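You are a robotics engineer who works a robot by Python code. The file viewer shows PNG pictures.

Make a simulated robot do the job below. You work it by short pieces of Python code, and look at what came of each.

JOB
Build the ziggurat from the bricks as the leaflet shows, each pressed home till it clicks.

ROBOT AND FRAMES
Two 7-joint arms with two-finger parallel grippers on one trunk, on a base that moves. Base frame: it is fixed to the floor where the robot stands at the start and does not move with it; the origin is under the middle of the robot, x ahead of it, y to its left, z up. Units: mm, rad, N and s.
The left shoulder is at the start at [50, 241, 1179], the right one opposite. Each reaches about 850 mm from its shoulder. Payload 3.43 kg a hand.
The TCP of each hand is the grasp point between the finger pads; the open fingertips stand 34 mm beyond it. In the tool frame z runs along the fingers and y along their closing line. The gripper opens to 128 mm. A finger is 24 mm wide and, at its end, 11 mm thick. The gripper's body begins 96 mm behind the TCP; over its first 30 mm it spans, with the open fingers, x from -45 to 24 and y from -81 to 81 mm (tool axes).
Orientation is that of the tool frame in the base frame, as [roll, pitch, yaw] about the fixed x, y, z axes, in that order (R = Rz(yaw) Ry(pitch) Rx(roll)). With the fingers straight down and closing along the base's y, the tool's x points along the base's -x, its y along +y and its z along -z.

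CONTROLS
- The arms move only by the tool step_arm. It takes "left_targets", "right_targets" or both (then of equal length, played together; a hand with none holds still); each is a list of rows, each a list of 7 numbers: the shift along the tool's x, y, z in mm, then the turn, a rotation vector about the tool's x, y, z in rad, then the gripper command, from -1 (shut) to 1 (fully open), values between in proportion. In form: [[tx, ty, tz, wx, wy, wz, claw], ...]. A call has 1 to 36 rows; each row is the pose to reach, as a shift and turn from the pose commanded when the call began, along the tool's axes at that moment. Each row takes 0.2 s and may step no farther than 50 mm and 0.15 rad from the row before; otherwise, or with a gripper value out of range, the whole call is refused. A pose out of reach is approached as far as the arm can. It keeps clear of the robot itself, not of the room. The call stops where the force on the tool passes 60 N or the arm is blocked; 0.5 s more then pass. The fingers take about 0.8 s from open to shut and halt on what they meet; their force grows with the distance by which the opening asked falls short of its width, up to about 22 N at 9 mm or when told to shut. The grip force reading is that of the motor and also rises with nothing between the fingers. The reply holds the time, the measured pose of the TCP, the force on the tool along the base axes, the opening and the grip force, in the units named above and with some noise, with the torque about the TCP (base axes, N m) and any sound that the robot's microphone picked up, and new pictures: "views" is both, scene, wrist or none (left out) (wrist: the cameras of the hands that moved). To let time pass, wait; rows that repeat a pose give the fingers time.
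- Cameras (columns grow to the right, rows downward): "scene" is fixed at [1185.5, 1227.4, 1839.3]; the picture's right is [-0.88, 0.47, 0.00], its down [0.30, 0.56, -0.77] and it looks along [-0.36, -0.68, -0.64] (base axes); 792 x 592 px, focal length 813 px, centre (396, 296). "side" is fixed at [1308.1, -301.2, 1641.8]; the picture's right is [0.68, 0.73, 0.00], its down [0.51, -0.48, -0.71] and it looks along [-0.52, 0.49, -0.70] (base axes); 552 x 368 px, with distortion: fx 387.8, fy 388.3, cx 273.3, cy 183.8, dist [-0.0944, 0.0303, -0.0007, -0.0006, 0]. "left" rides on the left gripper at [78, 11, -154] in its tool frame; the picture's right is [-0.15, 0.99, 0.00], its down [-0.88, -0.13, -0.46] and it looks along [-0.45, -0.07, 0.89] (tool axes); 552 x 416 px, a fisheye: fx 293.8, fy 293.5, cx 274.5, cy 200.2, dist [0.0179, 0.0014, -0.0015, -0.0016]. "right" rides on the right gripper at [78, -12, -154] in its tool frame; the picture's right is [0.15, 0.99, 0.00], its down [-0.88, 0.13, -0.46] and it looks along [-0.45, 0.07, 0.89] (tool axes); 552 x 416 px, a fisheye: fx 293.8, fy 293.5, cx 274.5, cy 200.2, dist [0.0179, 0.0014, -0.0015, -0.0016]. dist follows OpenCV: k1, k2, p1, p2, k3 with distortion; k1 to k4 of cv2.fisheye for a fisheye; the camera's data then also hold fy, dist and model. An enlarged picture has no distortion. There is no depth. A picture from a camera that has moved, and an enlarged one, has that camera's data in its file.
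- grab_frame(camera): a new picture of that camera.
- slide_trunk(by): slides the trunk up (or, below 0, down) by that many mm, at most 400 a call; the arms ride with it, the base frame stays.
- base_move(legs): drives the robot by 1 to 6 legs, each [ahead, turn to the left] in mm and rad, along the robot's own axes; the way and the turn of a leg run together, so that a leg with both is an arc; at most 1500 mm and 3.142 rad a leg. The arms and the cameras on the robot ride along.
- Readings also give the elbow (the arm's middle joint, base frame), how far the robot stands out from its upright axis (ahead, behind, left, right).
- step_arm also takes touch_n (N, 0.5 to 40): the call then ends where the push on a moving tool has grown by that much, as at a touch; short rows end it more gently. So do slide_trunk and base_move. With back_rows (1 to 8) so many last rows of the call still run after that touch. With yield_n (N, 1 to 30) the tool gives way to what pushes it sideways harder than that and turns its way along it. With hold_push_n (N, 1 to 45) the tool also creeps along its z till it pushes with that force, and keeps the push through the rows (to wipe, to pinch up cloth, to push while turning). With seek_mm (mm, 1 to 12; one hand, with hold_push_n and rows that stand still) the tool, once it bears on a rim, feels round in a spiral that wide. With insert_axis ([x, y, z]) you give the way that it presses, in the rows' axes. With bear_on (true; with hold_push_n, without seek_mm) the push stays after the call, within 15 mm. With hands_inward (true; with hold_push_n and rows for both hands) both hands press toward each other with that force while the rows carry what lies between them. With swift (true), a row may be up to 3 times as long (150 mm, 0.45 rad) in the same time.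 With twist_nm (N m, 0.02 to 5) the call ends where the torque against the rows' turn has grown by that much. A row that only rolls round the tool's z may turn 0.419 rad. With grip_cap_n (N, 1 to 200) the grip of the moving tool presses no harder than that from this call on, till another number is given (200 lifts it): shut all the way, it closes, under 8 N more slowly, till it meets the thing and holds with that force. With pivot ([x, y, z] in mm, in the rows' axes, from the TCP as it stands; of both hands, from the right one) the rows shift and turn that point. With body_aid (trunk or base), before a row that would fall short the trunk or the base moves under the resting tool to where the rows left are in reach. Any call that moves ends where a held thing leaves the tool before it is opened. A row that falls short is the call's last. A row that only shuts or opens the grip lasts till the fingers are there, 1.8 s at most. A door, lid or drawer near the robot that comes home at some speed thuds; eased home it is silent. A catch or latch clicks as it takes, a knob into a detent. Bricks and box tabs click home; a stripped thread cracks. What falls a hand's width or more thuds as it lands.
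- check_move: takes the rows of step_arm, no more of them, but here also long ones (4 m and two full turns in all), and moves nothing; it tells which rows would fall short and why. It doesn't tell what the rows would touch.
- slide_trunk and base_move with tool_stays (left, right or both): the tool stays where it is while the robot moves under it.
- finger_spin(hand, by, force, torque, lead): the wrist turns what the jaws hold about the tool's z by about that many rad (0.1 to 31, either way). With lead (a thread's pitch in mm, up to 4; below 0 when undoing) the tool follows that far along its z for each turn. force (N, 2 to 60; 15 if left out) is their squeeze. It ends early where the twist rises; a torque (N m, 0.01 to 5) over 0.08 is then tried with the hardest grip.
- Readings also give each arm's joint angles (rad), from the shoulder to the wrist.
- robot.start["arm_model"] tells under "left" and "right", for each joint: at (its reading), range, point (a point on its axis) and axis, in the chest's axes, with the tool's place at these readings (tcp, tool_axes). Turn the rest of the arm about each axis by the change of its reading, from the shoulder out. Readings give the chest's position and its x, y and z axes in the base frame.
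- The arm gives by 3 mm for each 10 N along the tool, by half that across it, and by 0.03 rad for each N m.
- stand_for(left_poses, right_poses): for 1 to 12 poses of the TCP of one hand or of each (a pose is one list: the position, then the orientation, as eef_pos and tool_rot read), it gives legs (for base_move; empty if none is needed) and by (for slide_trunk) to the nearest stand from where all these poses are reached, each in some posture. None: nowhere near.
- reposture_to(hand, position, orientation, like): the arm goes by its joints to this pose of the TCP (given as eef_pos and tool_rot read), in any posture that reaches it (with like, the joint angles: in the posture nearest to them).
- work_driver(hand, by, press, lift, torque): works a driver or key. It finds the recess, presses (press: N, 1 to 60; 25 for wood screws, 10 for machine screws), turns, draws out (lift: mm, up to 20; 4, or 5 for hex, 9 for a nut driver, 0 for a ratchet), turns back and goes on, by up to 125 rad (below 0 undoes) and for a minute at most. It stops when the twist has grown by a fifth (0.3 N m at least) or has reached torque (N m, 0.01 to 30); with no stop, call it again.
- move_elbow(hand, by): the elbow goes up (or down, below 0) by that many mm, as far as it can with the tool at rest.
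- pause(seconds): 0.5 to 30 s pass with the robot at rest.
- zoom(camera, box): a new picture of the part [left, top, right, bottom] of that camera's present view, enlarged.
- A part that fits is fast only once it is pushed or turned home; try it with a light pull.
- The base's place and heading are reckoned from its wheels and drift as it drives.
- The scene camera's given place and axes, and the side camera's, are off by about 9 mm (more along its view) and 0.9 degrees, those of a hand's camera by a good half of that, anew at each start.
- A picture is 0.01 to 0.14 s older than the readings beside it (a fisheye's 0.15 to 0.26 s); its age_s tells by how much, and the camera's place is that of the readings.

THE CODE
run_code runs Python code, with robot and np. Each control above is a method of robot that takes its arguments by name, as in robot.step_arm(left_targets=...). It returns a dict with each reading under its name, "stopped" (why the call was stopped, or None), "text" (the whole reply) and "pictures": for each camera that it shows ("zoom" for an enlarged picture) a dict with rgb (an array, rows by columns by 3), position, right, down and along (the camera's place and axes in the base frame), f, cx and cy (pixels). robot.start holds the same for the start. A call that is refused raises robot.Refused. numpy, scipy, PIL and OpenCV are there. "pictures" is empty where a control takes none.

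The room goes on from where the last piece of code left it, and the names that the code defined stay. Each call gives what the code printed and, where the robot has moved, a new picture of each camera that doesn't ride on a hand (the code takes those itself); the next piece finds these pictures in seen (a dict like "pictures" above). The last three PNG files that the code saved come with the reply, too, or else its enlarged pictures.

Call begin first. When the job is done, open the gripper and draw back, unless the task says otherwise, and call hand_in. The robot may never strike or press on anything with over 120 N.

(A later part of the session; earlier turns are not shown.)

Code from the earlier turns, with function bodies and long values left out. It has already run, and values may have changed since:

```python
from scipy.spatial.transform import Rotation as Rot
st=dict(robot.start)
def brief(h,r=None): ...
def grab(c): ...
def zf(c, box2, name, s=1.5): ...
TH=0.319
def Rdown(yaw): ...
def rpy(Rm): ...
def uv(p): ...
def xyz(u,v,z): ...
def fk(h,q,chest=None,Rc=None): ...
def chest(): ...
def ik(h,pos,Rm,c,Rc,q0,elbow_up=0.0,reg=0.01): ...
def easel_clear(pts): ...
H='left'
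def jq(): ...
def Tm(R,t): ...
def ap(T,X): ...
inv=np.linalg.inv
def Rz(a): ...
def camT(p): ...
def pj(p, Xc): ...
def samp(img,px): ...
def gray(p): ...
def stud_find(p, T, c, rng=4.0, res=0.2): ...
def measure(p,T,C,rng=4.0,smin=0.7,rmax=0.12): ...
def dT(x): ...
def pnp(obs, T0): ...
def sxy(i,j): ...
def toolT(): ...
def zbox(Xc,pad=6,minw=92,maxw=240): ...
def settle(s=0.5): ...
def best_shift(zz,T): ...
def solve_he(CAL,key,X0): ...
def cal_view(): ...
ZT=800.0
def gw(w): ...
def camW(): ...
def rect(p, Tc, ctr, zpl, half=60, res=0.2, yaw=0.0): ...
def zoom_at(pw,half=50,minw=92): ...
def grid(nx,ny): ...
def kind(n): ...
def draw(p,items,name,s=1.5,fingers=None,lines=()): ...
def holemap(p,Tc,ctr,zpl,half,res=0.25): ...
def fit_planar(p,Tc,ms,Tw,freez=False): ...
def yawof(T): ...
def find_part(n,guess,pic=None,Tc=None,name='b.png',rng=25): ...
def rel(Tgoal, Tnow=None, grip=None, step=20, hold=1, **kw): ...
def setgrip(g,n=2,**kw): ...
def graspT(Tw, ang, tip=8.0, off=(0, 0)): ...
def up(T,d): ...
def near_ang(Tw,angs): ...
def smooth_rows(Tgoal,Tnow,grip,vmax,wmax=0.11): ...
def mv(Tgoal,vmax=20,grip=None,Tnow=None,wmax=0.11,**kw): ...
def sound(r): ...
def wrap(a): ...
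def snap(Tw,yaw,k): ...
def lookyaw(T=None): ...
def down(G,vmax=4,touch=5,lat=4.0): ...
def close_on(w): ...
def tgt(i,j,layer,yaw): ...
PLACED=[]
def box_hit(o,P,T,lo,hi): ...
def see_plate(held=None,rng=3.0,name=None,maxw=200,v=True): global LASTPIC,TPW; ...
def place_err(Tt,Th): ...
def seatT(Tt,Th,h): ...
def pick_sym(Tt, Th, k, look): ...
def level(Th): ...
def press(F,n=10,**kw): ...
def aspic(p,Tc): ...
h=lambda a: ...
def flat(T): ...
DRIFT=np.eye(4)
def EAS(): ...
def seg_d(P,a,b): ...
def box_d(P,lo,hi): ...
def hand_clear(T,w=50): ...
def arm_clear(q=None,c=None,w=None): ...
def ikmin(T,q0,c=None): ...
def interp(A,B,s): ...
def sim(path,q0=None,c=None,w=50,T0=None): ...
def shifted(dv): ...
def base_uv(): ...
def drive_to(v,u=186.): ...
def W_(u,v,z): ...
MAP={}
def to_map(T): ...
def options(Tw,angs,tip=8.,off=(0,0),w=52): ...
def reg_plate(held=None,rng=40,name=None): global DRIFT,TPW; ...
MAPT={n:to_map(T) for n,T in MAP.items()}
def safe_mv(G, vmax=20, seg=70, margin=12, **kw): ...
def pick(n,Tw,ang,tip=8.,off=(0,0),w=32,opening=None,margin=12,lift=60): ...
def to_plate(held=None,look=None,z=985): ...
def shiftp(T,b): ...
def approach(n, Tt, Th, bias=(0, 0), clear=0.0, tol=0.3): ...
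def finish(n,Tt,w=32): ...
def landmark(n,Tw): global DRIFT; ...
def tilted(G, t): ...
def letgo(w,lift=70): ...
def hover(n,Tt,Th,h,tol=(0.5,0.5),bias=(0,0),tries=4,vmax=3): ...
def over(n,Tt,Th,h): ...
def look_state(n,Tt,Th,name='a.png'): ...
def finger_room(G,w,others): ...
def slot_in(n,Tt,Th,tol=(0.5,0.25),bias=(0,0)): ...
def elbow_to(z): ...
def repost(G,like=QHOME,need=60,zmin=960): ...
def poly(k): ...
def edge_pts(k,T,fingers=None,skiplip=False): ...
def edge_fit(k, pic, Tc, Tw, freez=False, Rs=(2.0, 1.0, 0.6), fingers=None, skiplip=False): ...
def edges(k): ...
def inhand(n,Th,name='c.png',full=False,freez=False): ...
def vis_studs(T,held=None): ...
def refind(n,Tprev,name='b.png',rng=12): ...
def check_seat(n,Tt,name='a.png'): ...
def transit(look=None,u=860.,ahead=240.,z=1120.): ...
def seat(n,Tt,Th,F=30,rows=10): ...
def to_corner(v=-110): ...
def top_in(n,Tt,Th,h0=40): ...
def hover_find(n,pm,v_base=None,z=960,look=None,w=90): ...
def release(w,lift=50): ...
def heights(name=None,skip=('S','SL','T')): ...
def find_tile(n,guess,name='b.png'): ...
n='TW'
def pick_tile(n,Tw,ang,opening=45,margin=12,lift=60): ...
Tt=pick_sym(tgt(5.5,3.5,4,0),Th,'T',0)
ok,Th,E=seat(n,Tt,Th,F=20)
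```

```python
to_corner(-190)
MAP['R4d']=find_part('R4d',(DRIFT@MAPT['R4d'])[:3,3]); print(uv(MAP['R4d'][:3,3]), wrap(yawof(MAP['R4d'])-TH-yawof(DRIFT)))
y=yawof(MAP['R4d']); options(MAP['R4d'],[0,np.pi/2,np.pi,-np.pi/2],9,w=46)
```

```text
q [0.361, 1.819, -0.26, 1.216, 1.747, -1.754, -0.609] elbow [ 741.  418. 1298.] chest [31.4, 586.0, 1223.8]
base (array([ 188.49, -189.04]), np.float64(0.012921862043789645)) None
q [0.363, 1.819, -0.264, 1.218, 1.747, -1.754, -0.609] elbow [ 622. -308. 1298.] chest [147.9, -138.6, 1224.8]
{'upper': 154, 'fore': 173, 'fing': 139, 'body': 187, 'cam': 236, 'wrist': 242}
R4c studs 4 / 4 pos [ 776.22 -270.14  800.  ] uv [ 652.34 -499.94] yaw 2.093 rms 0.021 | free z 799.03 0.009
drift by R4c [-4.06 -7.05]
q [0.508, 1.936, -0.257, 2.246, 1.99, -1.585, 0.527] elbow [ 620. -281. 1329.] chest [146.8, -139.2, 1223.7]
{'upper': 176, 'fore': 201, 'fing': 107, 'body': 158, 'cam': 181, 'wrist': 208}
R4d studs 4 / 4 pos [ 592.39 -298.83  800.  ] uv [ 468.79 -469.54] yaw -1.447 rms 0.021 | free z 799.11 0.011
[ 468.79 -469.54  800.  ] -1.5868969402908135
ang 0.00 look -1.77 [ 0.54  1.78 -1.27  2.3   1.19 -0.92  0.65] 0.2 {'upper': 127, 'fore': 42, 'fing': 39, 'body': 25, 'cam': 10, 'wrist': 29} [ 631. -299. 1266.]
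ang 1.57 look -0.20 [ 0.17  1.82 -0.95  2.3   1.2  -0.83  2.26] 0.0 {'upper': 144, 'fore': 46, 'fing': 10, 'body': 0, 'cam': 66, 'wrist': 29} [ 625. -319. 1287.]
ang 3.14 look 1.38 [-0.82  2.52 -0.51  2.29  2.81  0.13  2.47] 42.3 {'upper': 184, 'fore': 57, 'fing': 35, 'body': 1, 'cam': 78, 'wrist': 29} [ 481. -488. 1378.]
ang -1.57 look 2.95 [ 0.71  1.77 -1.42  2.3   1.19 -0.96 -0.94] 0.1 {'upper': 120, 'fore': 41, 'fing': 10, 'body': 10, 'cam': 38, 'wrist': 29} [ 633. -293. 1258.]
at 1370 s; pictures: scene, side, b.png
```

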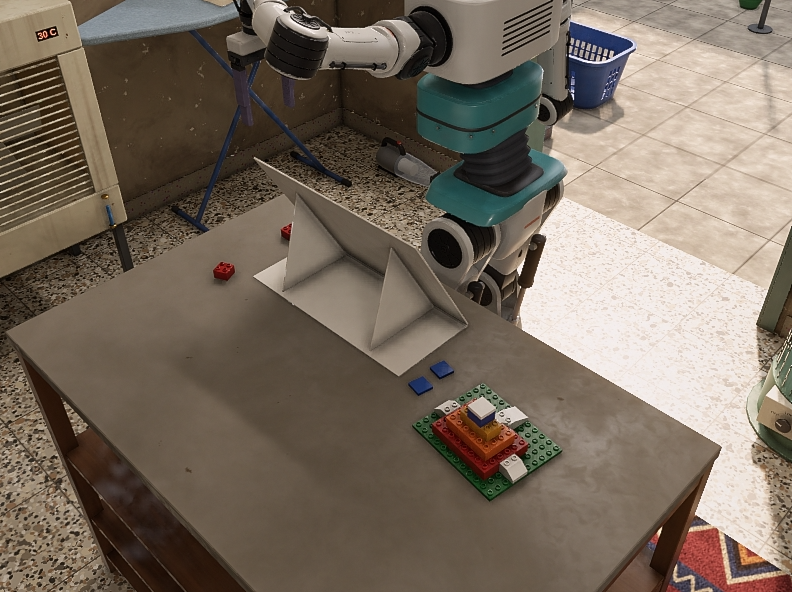

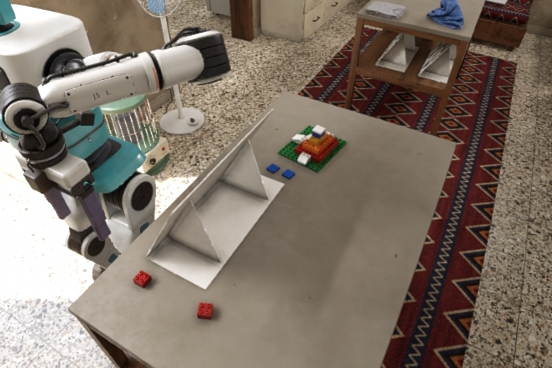

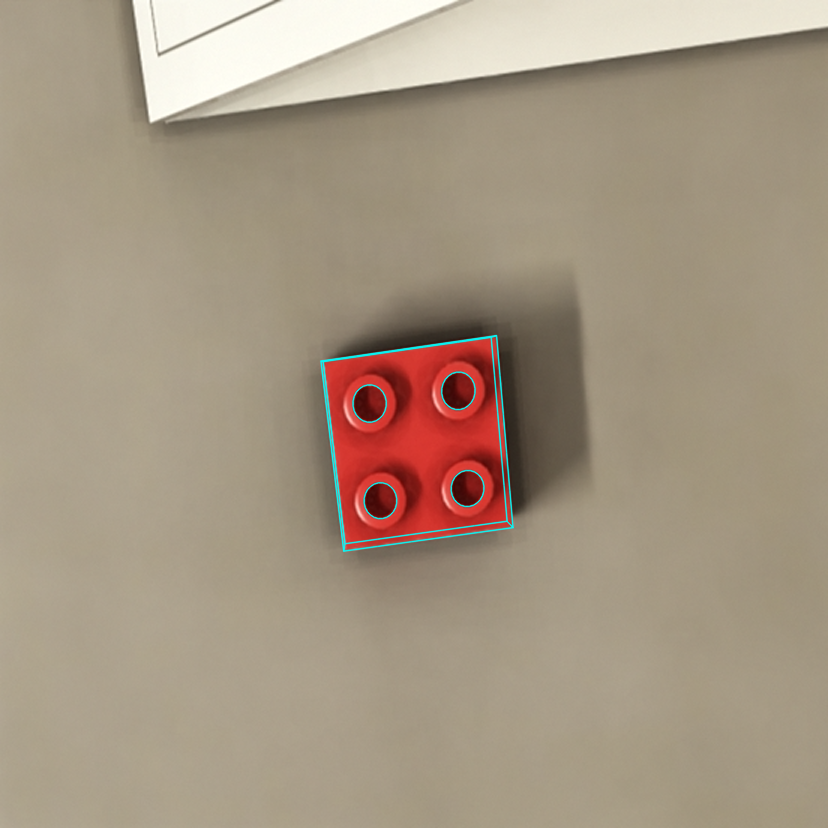

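```python
Tw=MAP['R4d']
c0=chest(); print(c0)
vdir=np.array([-np.sin(TH+yawof(DRIFT)),np.cos(TH+yawof(DRIFT)),0])
for dv in (0,-60,-130):
    c=(np.array(c0[0])+vdir*dv,*c0[1:])
    for t in (0,-0.15,-0.25,-0.35,-0.5):
        G=tilted(graspT(Tw,0,9),t); A=toolT(); A[:3,3]+=vdir*dv
        P=G@Tm(np.eye(3),[0,0,-90]); P0=P.copy(); P0[:3,3]+=vdir*-25; P0[2,3]=1080
        print(dv,t,*sim([P0,P,G],c=c,w=50))
```

```text
(array([ 146.8, -139.2, 1223.7]), array([[ 0.15,  0.99,  0.  ],
       [-0.99,  0.15,  0.  ],
       [ 0.  ,  0.  ,  1.  ]]))
0 0 [ 0.49  1.79 -1.22  2.3   1.19 -0.91  0.65] 0.0 {'upper': 129, 'fore': 43, 'fing': 39, 'body': 25, 'cam': 10, 'wrist': 29} [ 631. -302. 1269.]
0 -0.15 [ 0.21  1.68 -0.85  2.19  1.35 -1.11  0.58] 0.0 {'upper': 109, 'fore': 40, 'fing': 38, 'body': 45, 'cam': 15, 'wrist': 50} [ 629. -327. 1246.]
0 -0.25 [-0.05  1.58 -0.52  2.11  1.4  -1.3   0.54] 0.1 {'upper': 80, 'fore': 30, 'fing': 37, 'body': 58, 'cam': 20, 'wrist': 65} [ 628. -335. 1215.]
0 -0.35 [-0.88  1.89  0.15  2.03  1.65 -1.1   0.52] 0.0 {'upper': 134, 'fore': 69, 'fing': 37, 'body': 71, 'cam': 25, 'wrist': 81} [ 600. -405. 1272.]
0 -0.5 [-1.06  2.09  0.23  1.88  1.89 -1.1   0.41] 0.1 {'upper': 147, 'fore': 99, 'fing': 37, 'body': 91, 'cam': 43, 'wrist': 104} [ 564. -457. 1283.]
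-60 0 [ 0.86  1.93 -1.72  2.41  1.05 -0.87  0.62] 20.7 {'upper': 141, 'fore': 46, 'fing': 39, 'body': 25, 'cam': 10, 'wrist': 29} [ 619. -305. 1281.]
-60 -0.15 [ 0.46  1.83 -1.27  2.33  1.25 -0.97  0.61] 0.1 {'upper': 139, 'fore': 52, 'fing': 38, 'body': 45, 'cam': 15, 'wrist': 50} [ 619. -355. 1281.]
-60 -0.25 [ 0.28  1.76 -1.04  2.27  1.36 -1.09  0.58] 0.1 {'upper': 127, 'fore': 54, 'fing': 37, 'body': 58, 'cam': 20, 'wrist': 65} [ 618. -375. 1267.]
-60 -0.35 [ 0.08  1.68 -0.79  2.19  1.44 -1.23  0.55] 0.0 {'upper': 109, 'fore': 51, 'fing': 37, 'body': 71, 'cam': 25, 'wrist': 81} [ 618. -390. 1245.]
-60 -0.5 [-0.89  1.83  0.11  2.06  1.64 -1.21  0.52] 0.3 {'upper': 123, 'fore': 82, 'fing': 37, 'body': 91, 'cam': 43, 'wrist': 104} [ 597. -452. 1260.]
-130 0 [ 1.42  2.31 -2.24  2.46  0.98 -1.02  0.25] 44.0 {'upper': 114, 'fore': 46, 'fing': 40, 'body': 26, 'cam': 3, 'wrist': 24} [ 571. -241. 1241.]
-130 -0.15 [ 0.95  2.01 -1.88  2.45  1.07 -0.96  0.54] 27.5 {'upper': 146, 'fore': 56, 'fing': 38, 'body': 45, 'cam': 15, 'wrist': 50} [ 603. -347. 1286.]
-130 -0.25 [ 0.65  1.91 -1.58  2.4   1.19 -0.99  0.58] 11.7 {'upper': 148, 'fore': 66, 'fing': 37, 'body': 58, 'cam': 20, 'wrist': 65} [ 606. -395. 1290.]
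-130 -0.35 [ 0.37  1.84 -1.28  2.34  1.31 -1.05  0.58] 0.0 {'upper': 142, 'fore': 76, 'fing': 37, 'body': 71, 'cam': 25, 'wrist': 81} [ 605. -428. 1284.]
-130 -0.5 [ 0.1   1.72 -0.95  2.23  1.44 -1.23  0.55] 0.1 {'upper': 118, 'fore': 79, 'fing': 37, 'body': 91, 'cam': 43, 'wrist': 104} [ 605. -455. 1256.]
at 1370 s; pictures: none, as the robot has not moved
```

```python
n='R4d'
drive_to(-320); settle(); jq(); setgrip(gw(52),4)
G=tilted(graspT(Tw,0,11),-0.5); P=G@Tm(np.eye(3),[0,0,-110]); P0=P.copy(); P0[:3,3]+=vdir*-25; P0[2,3]=1060
safe_mv(P0,20); settle(); jq(); print(arm_clear())
Tw2=snap(find_part(n,Tw[:3,3],name='a.png'),yawof(Tw),'4'); print(Tw2[:3,3]-Tw[:3,3]); Tw=Tw2; landmark(n,Tw)
G=tilted(graspT(Tw,0,11),-0.5); P=G@Tm(np.eye(3),[0,0,-90]); print(sim([P,G],w=52))
safe_mv(P,12); settle(); jq(); print(arm_clear())
Tw=refind(n,Tw)
```

```text
base (array([ 190.94, -322.62]), np.float64(-0.0010781379562101456)) None
q [0.522, 1.937, -0.271, 2.244, 1.993, -1.58, 0.518] elbow [ 592. -422. 1326.] chest [166.2, -276.0, 1223.3]
q [0.412, 1.995, -0.482, 2.257, 2.068, -1.758, 0.438] elbow [ 586. -424. 1342.] chest [166.2, -276.1, 1223.3]
{'upper': 186, 'fore': 204, 'fing': 120, 'body': 191, 'cam': 199, 'wrist': 233}
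R4d studs 4 / 4 pos [ 592.97 -299.72  800.  ] uv [ 469.06 -470.56] yaw 0.1238 rms 0.017 | free z 800.82 0.004
[ 0.58 -0.89  0.  ]
drift by R4d [ 2.24 -0.31]
(array([ 0.14,  1.76, -1.03,  2.26,  1.44, -1.18,  0.55]), np.float64(0.1), {'upper': 130, 'fore': 89, 'fing': 38, 'body': 92, 'cam': 45, 'wrist': 106}, array([ 601., -465., 1267.]))
q [0.255, 1.868, -0.829, 2.295, 1.691, -1.393, 0.487] elbow [ 598. -455. 1303.] chest [166.2, -276.1, 1223.3]
{'upper': 157, 'fore': 138, 'fing': 82, 'body': 136, 'cam': 102, 'wrist': 161}
R4d studs 4 / 4 pos [ 593.52 -300.03  800.  ] uv [ 469.48 -471.03] yaw 1.6941 rms 0.006 | free z 799.88 0.005
at 1383 s; pictures: scene, side, a.png, b.png
```

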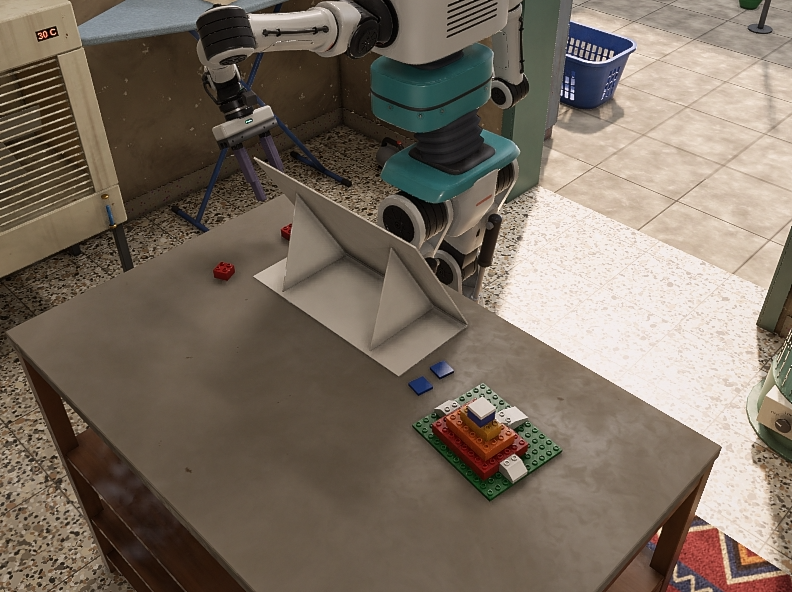

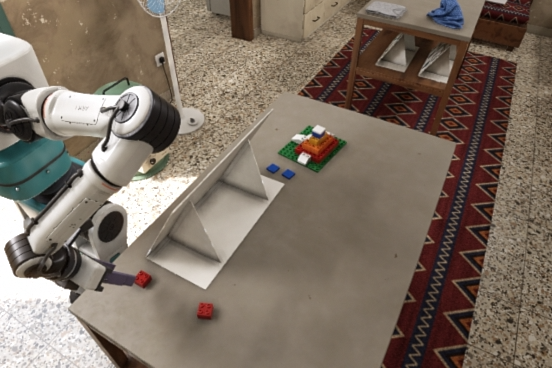

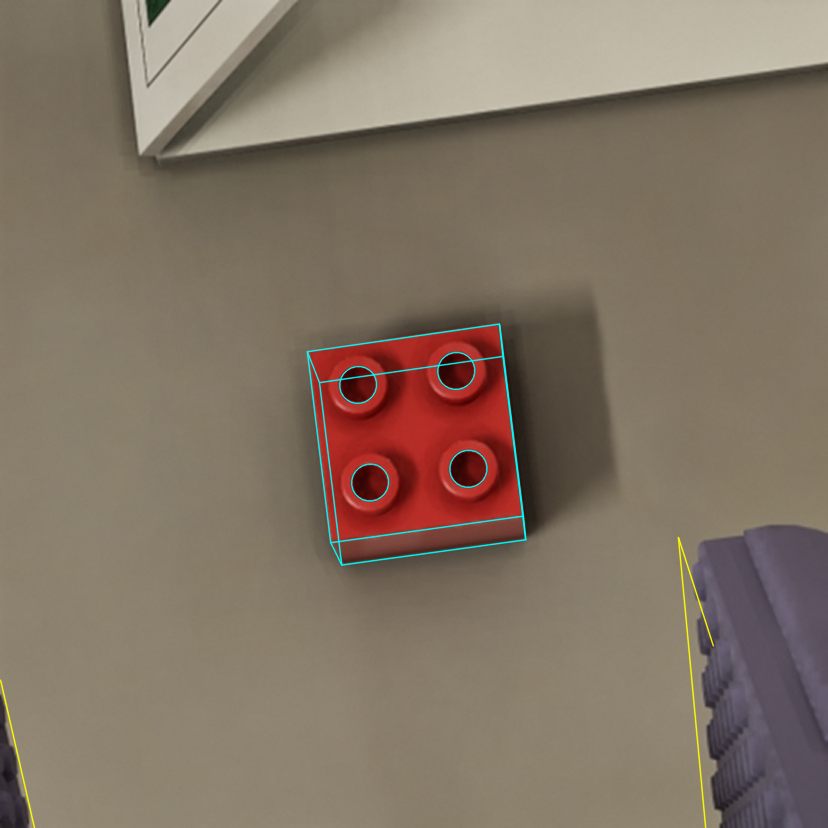

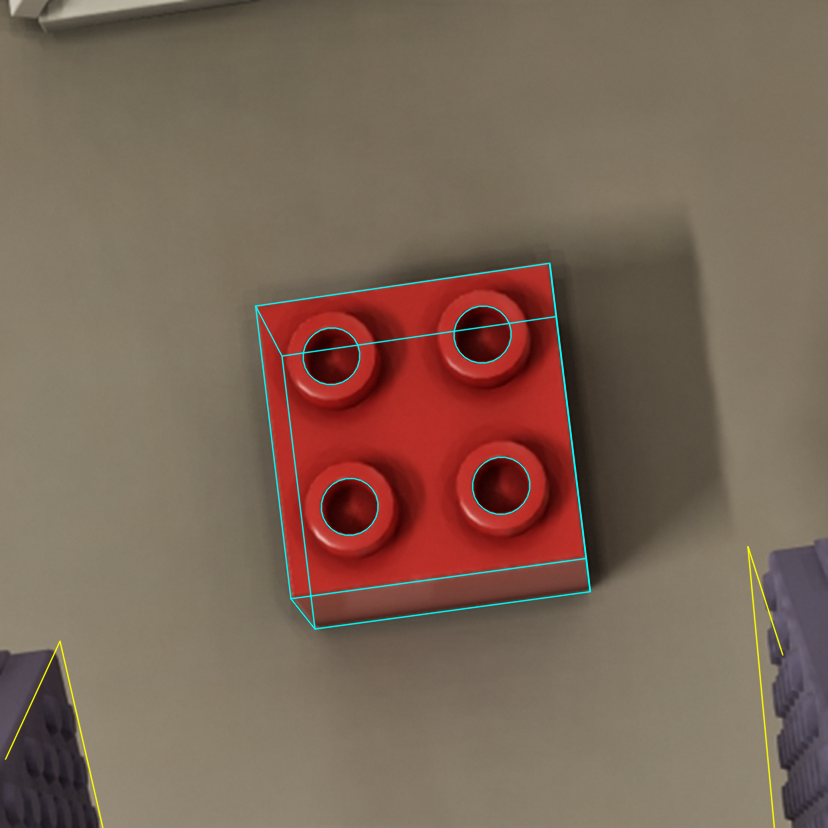

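```python
G=tilted(graspT(Tw,0,11),-0.5)
r=mv(G@Tm(np.eye(3),[0,0,-35]),6,touch_n=5); assert not r['stopped']; settle(); Tw=refind(n,Tw,name=None)
G=tilted(graspT(Tw,0,11),-0.5)
r=mv(G,3,touch_n=4); print(r['stopped']); settle(); Tw=refind(n,Tw); Th=inv(toolT())@Tw; print(Th[:3,3],arm_clear()); jq(); brief(H)
assert not r['stopped'] and abs(Th[1,3])<2.5
close_on(32); print(st['left_gripper_width']); assert abs(st['left_gripper_width']-30.6)<1.5
T=toolT(); T2=T.copy(); T2[:3,3]+=np.array([0,0,45.])-vdir*25; safe_mv(T2,8); settle(); brief(H)
Th0=Th; Th=inhand(n,Th,full=True); print(Th0[:3,3],Th[:3,3],Rot.from_matrix(Th0[:3,:3].T@Th[:3,:3]).as_rotvec())
```

```text
R4d studs 4 / 4 pos [ 593.65 -300.55  800.  ] uv [ 469.44 -471.57] yaw -3.01 rms 0.09 | free z 800.95 0.081
None
R4d studs 4 / 4 pos [ 593.5  -300.91  800.  ] uv [ 469.19 -471.86] yaw 0.1274 rms 0.091 | free z 799.91 0.09
[-4.69 -0.39 42.33] {'upper': 130, 'fore': 89, 'fing': 38, 'body': 91, 'cam': 45, 'wrist': 106}
q [0.117, 1.765, -1.012, 2.255, 1.443, -1.175, 0.56] elbow [ 601. -466. 1269.] chest [166.2, -276.1, 1223.3]
left t 1391.7 pos [596.0, -316.9, 839.4] rot [-3.142, -0.5, 1.703] F [-0.4, 0.3, 0.5] w 52.2 gf 0.1 stopped: None
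left t 1393.9 pos [596.0, -316.9, 839.4] rot [-3.142, -0.5, 1.703] F [0.2, 0.4, -0.6] w 30.8 gf 21.2 stopped: None
30.8
left t 1397.0 pos [599.3, -342.2, 884.9] rot [-3.142, -0.5, 1.703] F [-0.2, 0.2, -0.1] w 30.8 gf 21.9 stopped: None
inhand 4 studs pos [-4.41  0.76 42.21] yaw 3.1331 rms 0.099 | 6dof pos [-1.32  2.14 44.06] tilt [0.3394, -0.0658] rms 0.016
[-4.69 -0.39 42.33] [-1.32  2.14 44.06] [0.07 0.15 0.  ]
at 1397 s; pictures: scene, side, b.png, c.png
```

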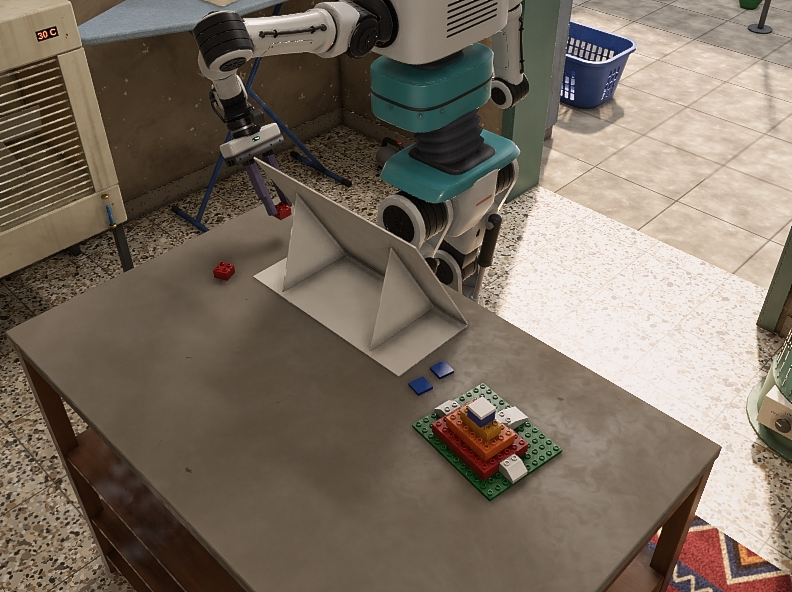

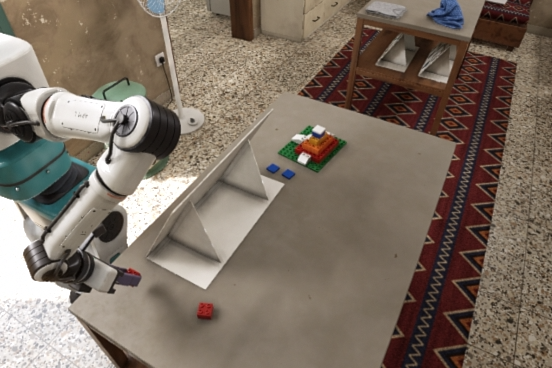

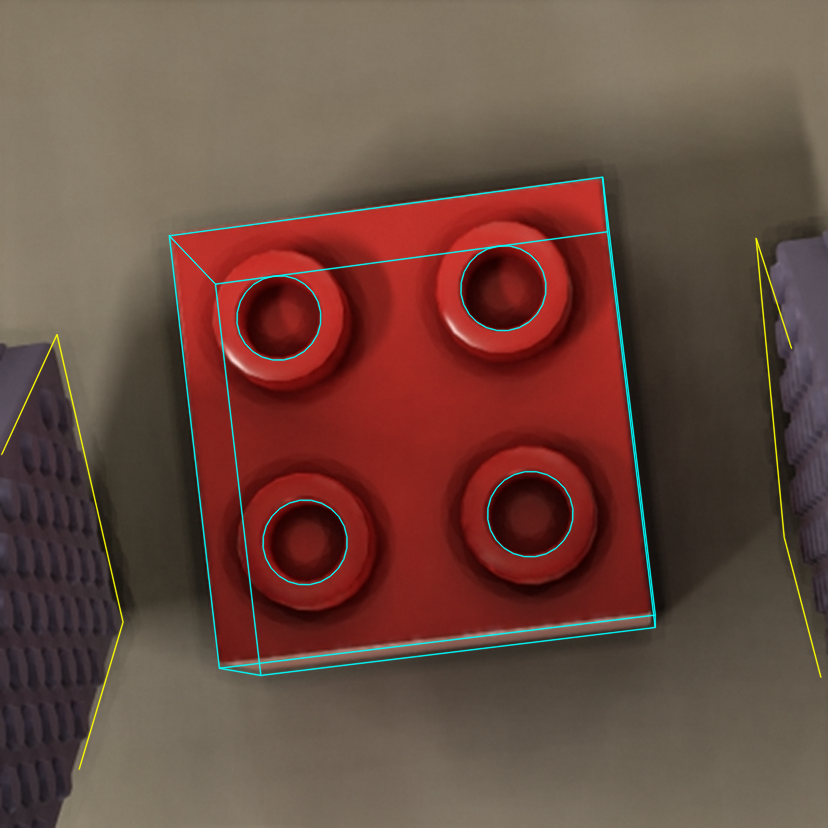

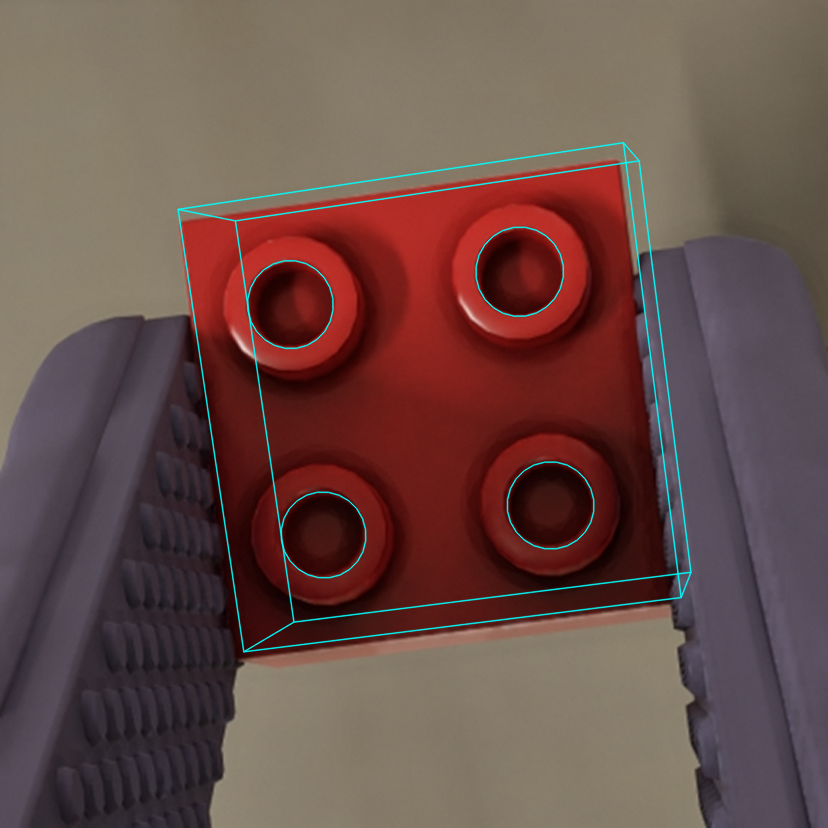

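```python
Th=inhand(n,Th0,full=False)
Tp=toolT()@Th; print(Tp[:3,3],Tp[:3,2])
Tset=Tm(Rz(yawof(Tw)),W_(885,-470,800)); G=Tset@inv(Th)
A=toolT(); A[2,3]=G[2,3]+70
print(sim([A,up(G,70),G],w=31), wrap(lookyaw(G)-lookyaw()))
safe_mv(A,12); safe_mv(up(G,70),15); settle(); jq(); print(arm_clear())
r=mv(up(G,10),6,touch_n=4); assert not r['stopped']; settle()
r=mv(up(G,-4),1,touch_n=2); r=settle(); brief(H); print((toolT()@Th)[:3,3],r['left_mean force'])
Th2=inhand(n,Th,full=False)
```

```text
inhand 4 studs pos [-4.4   0.75 42.2 ] yaw 3.1337 rms 0.102 | 6dof pos [-1.19  2.13 44.12] tilt [0.3339, -0.0655] rms 0.016
[ 597.9  -325.87  845.75] [-0.01 -0.    1.  ]
(array([ 0.2 ,  1.55, -0.84,  1.12,  1.61, -1.44, -0.46]), np.float64(0.1), {'upper': 76, 'fore': 82, 'fing': 64, 'body': 118, 'cam': 69, 'wrist': 134}, array([ 601., -479., 1205.])) -0.01500115357302656
q [0.229, 1.73, -0.85, 1.258, 1.71, -1.494, -0.45] elbow [ 602. -467. 1256.] chest [166.2, -276.1, 1223.3]
{'upper': 123, 'fore': 126, 'fing': 221, 'body': 183, 'cam': 178, 'wrist': 211}
   >> stopped in row 15 (left hand): the force on the tool changed by as much as was asked; the commanded pose now lies on the row's line, as far along as the tool got
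left t 1414.8 pos [878.6, -343.0, 839.9] rot [-3.131, -0.5, 1.691] F [1.0, 0.2, 0.2] w 30.8 gf 21.7 stopped: stopped in row 15 (left hand): the force on the tool changed by as much as was asked; the commanded pose now lies on the row's line, as far along as the tool got
left t 1415.3 pos [878.7, -342.8, 839.9] rot [-3.131, -0.5, 1.691] F [-0.3, 0.5, 0.5] w 30.8 gf 21.5 stopped: None
[ 877.03 -326.51  800.75] [0.02, 0.05, -0.09]
inhand 4 studs pos [-4.4   0.73 42.25] yaw 3.1353 rms 0.098 | 6dof pos [-1.39  2.16 44.04] tilt [0.3434, -0.0667] rms 0.017
at 1415 s; pictures: scene, side, c.png
```

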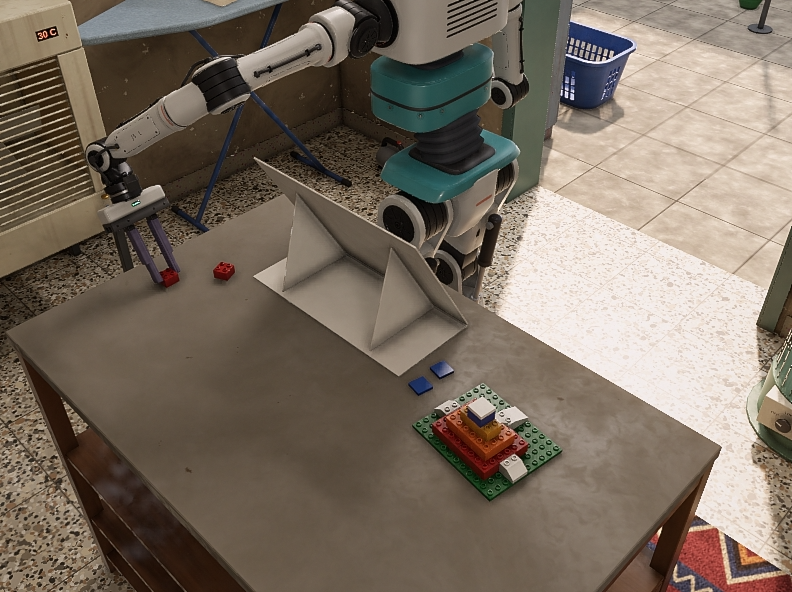

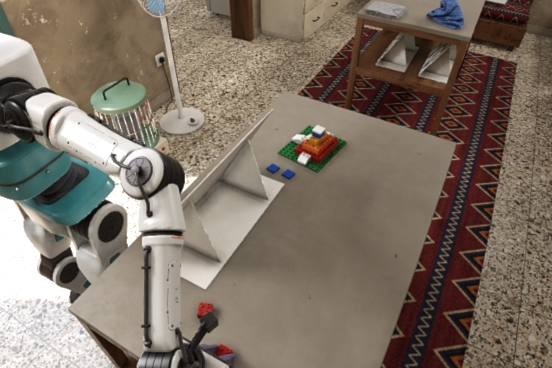

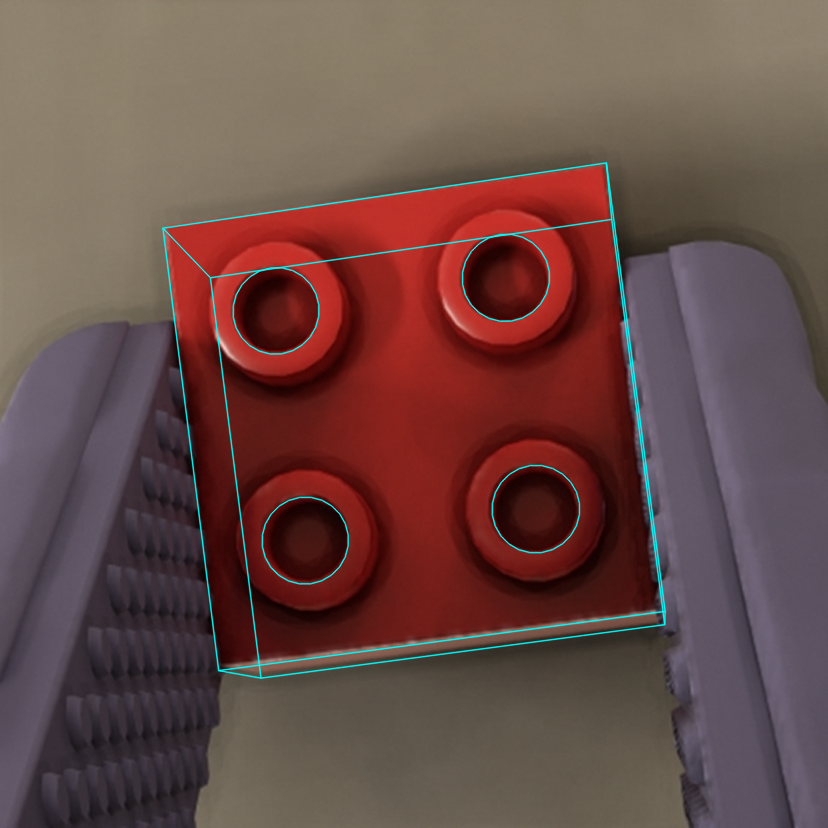

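```python
r=mv(up(toolT(),-1.2),0.5); r=settle(); print(r['left_mean force'],(toolT()@Th)[:3,3])
Tw=toolT()@Th; Tw=Tm(Rz(yawof(Tw)),[*Tw[:2,3],ZT])
letgo(32,70)
G=graspT(Tw,0,9); safe_mv(up(G,90),15); settle(); jq()
Tw=refind(n,Tw); options(Tw,[0],9,w=50)
```

```text
[-0.66, 0.47, 4.3] [ 877.08 -326.52  800.68]
q [0.545, 2.098, -1.395, 1.52, 2.199, -0.911, -0.757] elbow [ 583. -390. 1346.] chest [167.5, -276.4, 1224.1]
R4d studs 4 / 4 pos [ 877.85 -324.57  800.  ] uv [ 731.77 -583.5 ] yaw 1.6967 rms 0.027 | free z 799.16 0.006
ang 0.00 look -1.76 [ 0.55  1.9  -1.55  1.43  2.2  -0.73 -0.78] 0.0 {'upper': 152, 'fore': 97, 'fing': 165, 'body': 120, 'cam': 151, 'wrist': 143} [ 603. -418. 1295.]
at 1426 s; pictures: scene, side, b.png
```

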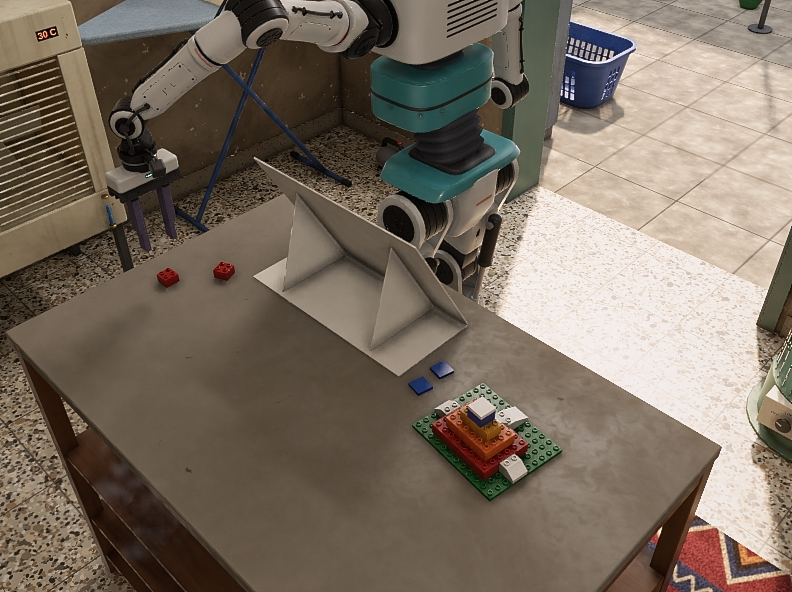

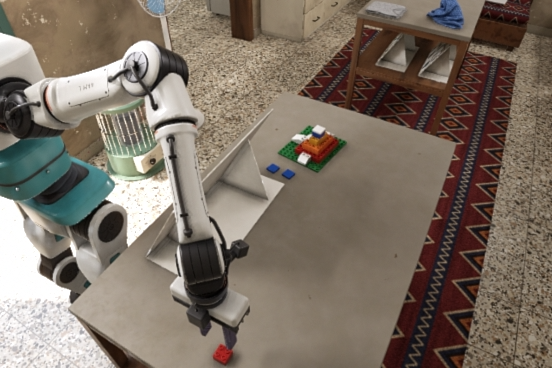

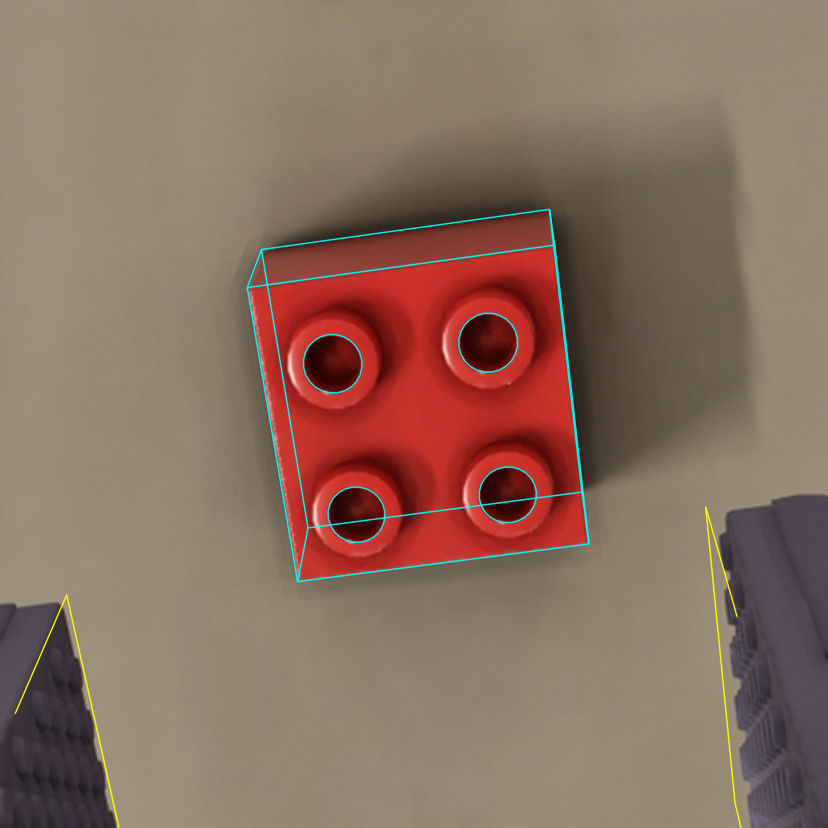

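```python
Th=pick(n,Tw,0,tip=9); print(Th[:3,3])
transit(); settle(); print(arm_clear())
```

```text
{'upper': 180, 'fore': 128, 'fing': 175, 'body': 121, 'cam': 153, 'wrist': 144}
R4d studs 4 / 4 pos [ 877.41 -327.09  800.  ] uv [ 730.57 -585.76] yaw 1.6962 rms 0.008 | free z 799.8 0.004
R4d studs 4 / 4 pos [ 876.7  -325.92  800.  ] uv [ 730.25 -584.42] yaw 0.1232 rms 0.037 | free z 800.8 0.018
R4d studs 4 / 4 pos [ 876.55 -326.21  800.  ] uv [ 730.02 -584.65] yaw -1.4475 rms 0.027 | free z 800.33 0.022
before closing [ 0.17 -0.15 42.1 ] {'upper': 151, 'fore': 97, 'fing': 200, 'body': 132, 'cam': 153, 'wrist': 144}
q [0.555, 1.901, -1.548, 1.424, 2.187, -0.733, -0.768] elbow [ 603. -419. 1293.] chest [167.5, -276.4, 1224.1]
left t 1438.3 pos [876.7, -326.4, 842.1] rot [3.141, -0.001, 1.695] F [-0.1, 0.5, -0.1] w 30.6 gf 21.9 stopped: None
inhand 4 studs pos [ 0.18  0.48 42.09] yaw -3.1387 rms 0.050 | 6dof pos [-0.82  0.36 42.94] tilt [0.0274, 0.0021] rms 0.024
[ 0.18  0.48 42.09]
q [0.131, 2.171, -0.567, 1.293, 2.265, -1.407, -0.724] elbow [ 560. -449. 1394.] chest [167.6, -276.3, 1224.4]
{'upper': 222, 'fore': 265, 'fing': 266, 'body': 271, 'cam': 272, 'wrist': 312}
at 1447 s; pictures: scene, side, b.png, c.png
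```

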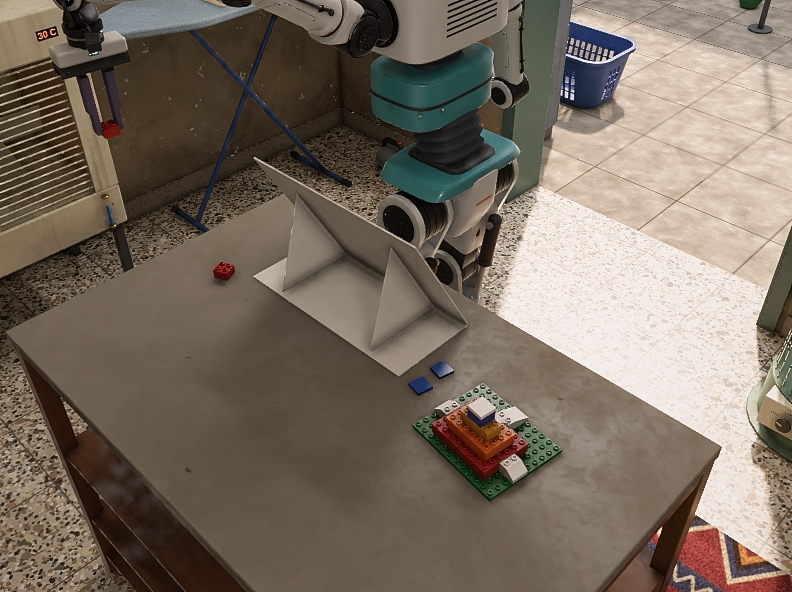

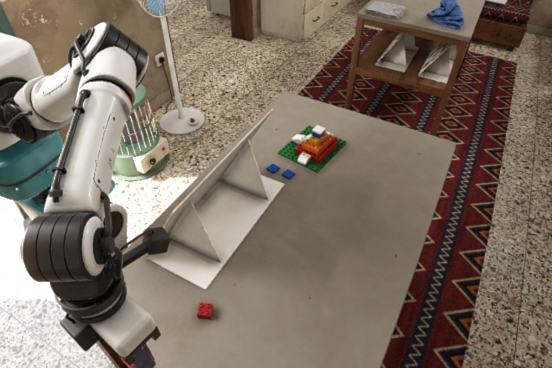

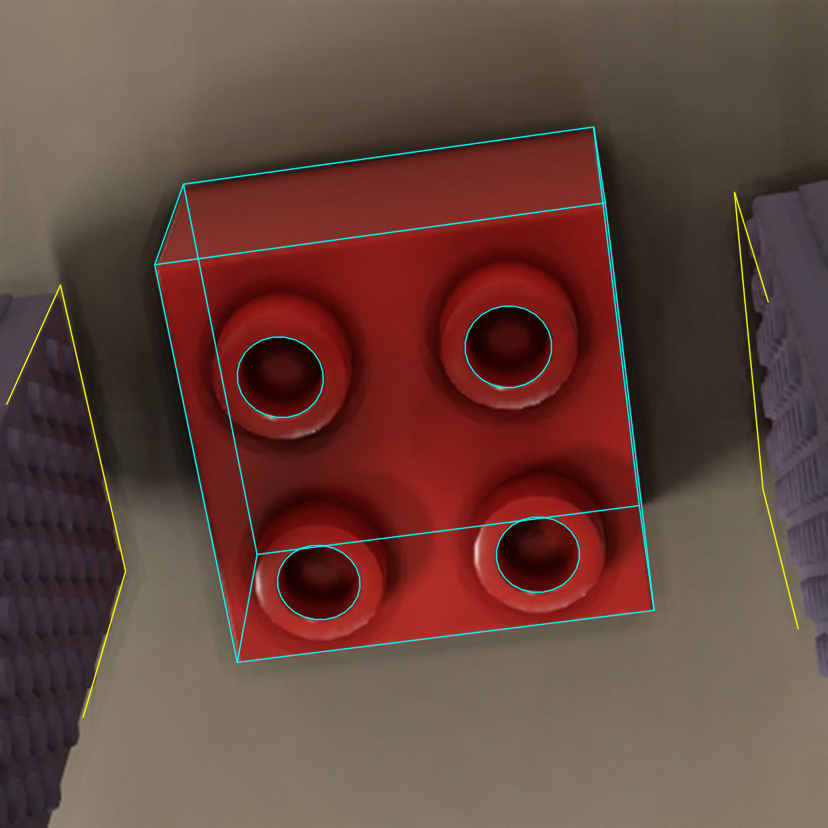

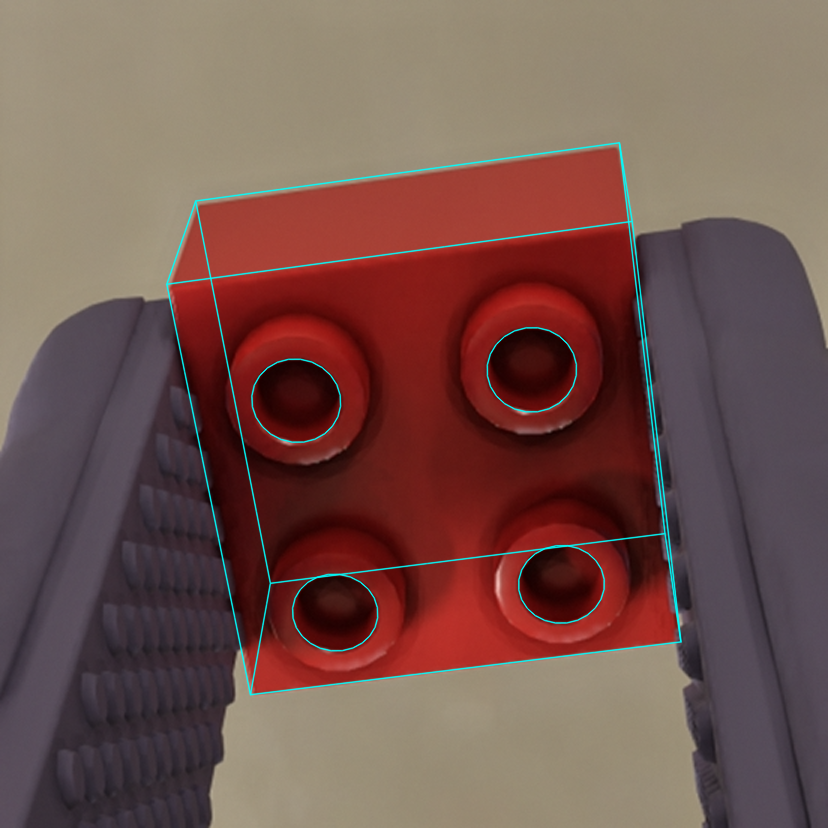

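```python
to_plate(('4',Th),z=1035); jq(); print(arm_clear())
import os,glob
fs=sorted(glob.glob('*.png'),key=os.path.getmtime); print(os.getcwd(),len(fs)); print([f for f in fs if not f[0].isdigit()])
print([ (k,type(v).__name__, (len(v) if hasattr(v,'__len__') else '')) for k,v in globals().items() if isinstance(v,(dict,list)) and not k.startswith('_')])
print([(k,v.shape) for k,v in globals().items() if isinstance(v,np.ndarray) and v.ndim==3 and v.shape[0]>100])
```

```text
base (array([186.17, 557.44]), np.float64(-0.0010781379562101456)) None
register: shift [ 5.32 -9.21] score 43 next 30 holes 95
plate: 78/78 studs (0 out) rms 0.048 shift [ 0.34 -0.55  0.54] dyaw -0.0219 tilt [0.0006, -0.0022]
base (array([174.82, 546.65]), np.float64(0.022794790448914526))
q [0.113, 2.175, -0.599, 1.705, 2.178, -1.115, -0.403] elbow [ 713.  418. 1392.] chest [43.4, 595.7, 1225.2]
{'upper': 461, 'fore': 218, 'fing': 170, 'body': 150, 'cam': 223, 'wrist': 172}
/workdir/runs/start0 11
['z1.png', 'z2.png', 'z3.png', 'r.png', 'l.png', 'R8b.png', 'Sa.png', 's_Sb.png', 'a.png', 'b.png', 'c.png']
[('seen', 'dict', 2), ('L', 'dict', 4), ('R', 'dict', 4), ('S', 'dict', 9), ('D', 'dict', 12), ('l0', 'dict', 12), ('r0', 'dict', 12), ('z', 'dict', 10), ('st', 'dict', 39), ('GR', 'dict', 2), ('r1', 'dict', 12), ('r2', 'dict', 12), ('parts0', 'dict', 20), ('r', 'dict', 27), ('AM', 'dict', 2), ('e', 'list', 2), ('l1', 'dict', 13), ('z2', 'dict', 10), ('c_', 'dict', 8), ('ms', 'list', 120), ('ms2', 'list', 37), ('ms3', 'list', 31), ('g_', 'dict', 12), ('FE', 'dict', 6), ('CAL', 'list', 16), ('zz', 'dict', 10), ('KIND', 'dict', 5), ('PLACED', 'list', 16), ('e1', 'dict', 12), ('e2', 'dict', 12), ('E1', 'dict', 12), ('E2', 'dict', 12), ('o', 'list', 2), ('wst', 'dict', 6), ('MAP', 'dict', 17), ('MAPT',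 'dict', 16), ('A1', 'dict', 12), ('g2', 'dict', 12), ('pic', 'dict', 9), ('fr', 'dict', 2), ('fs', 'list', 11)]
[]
at 1454 s; pictures: scene, side, 1588_zoom.png, 1589_zoom.png
```

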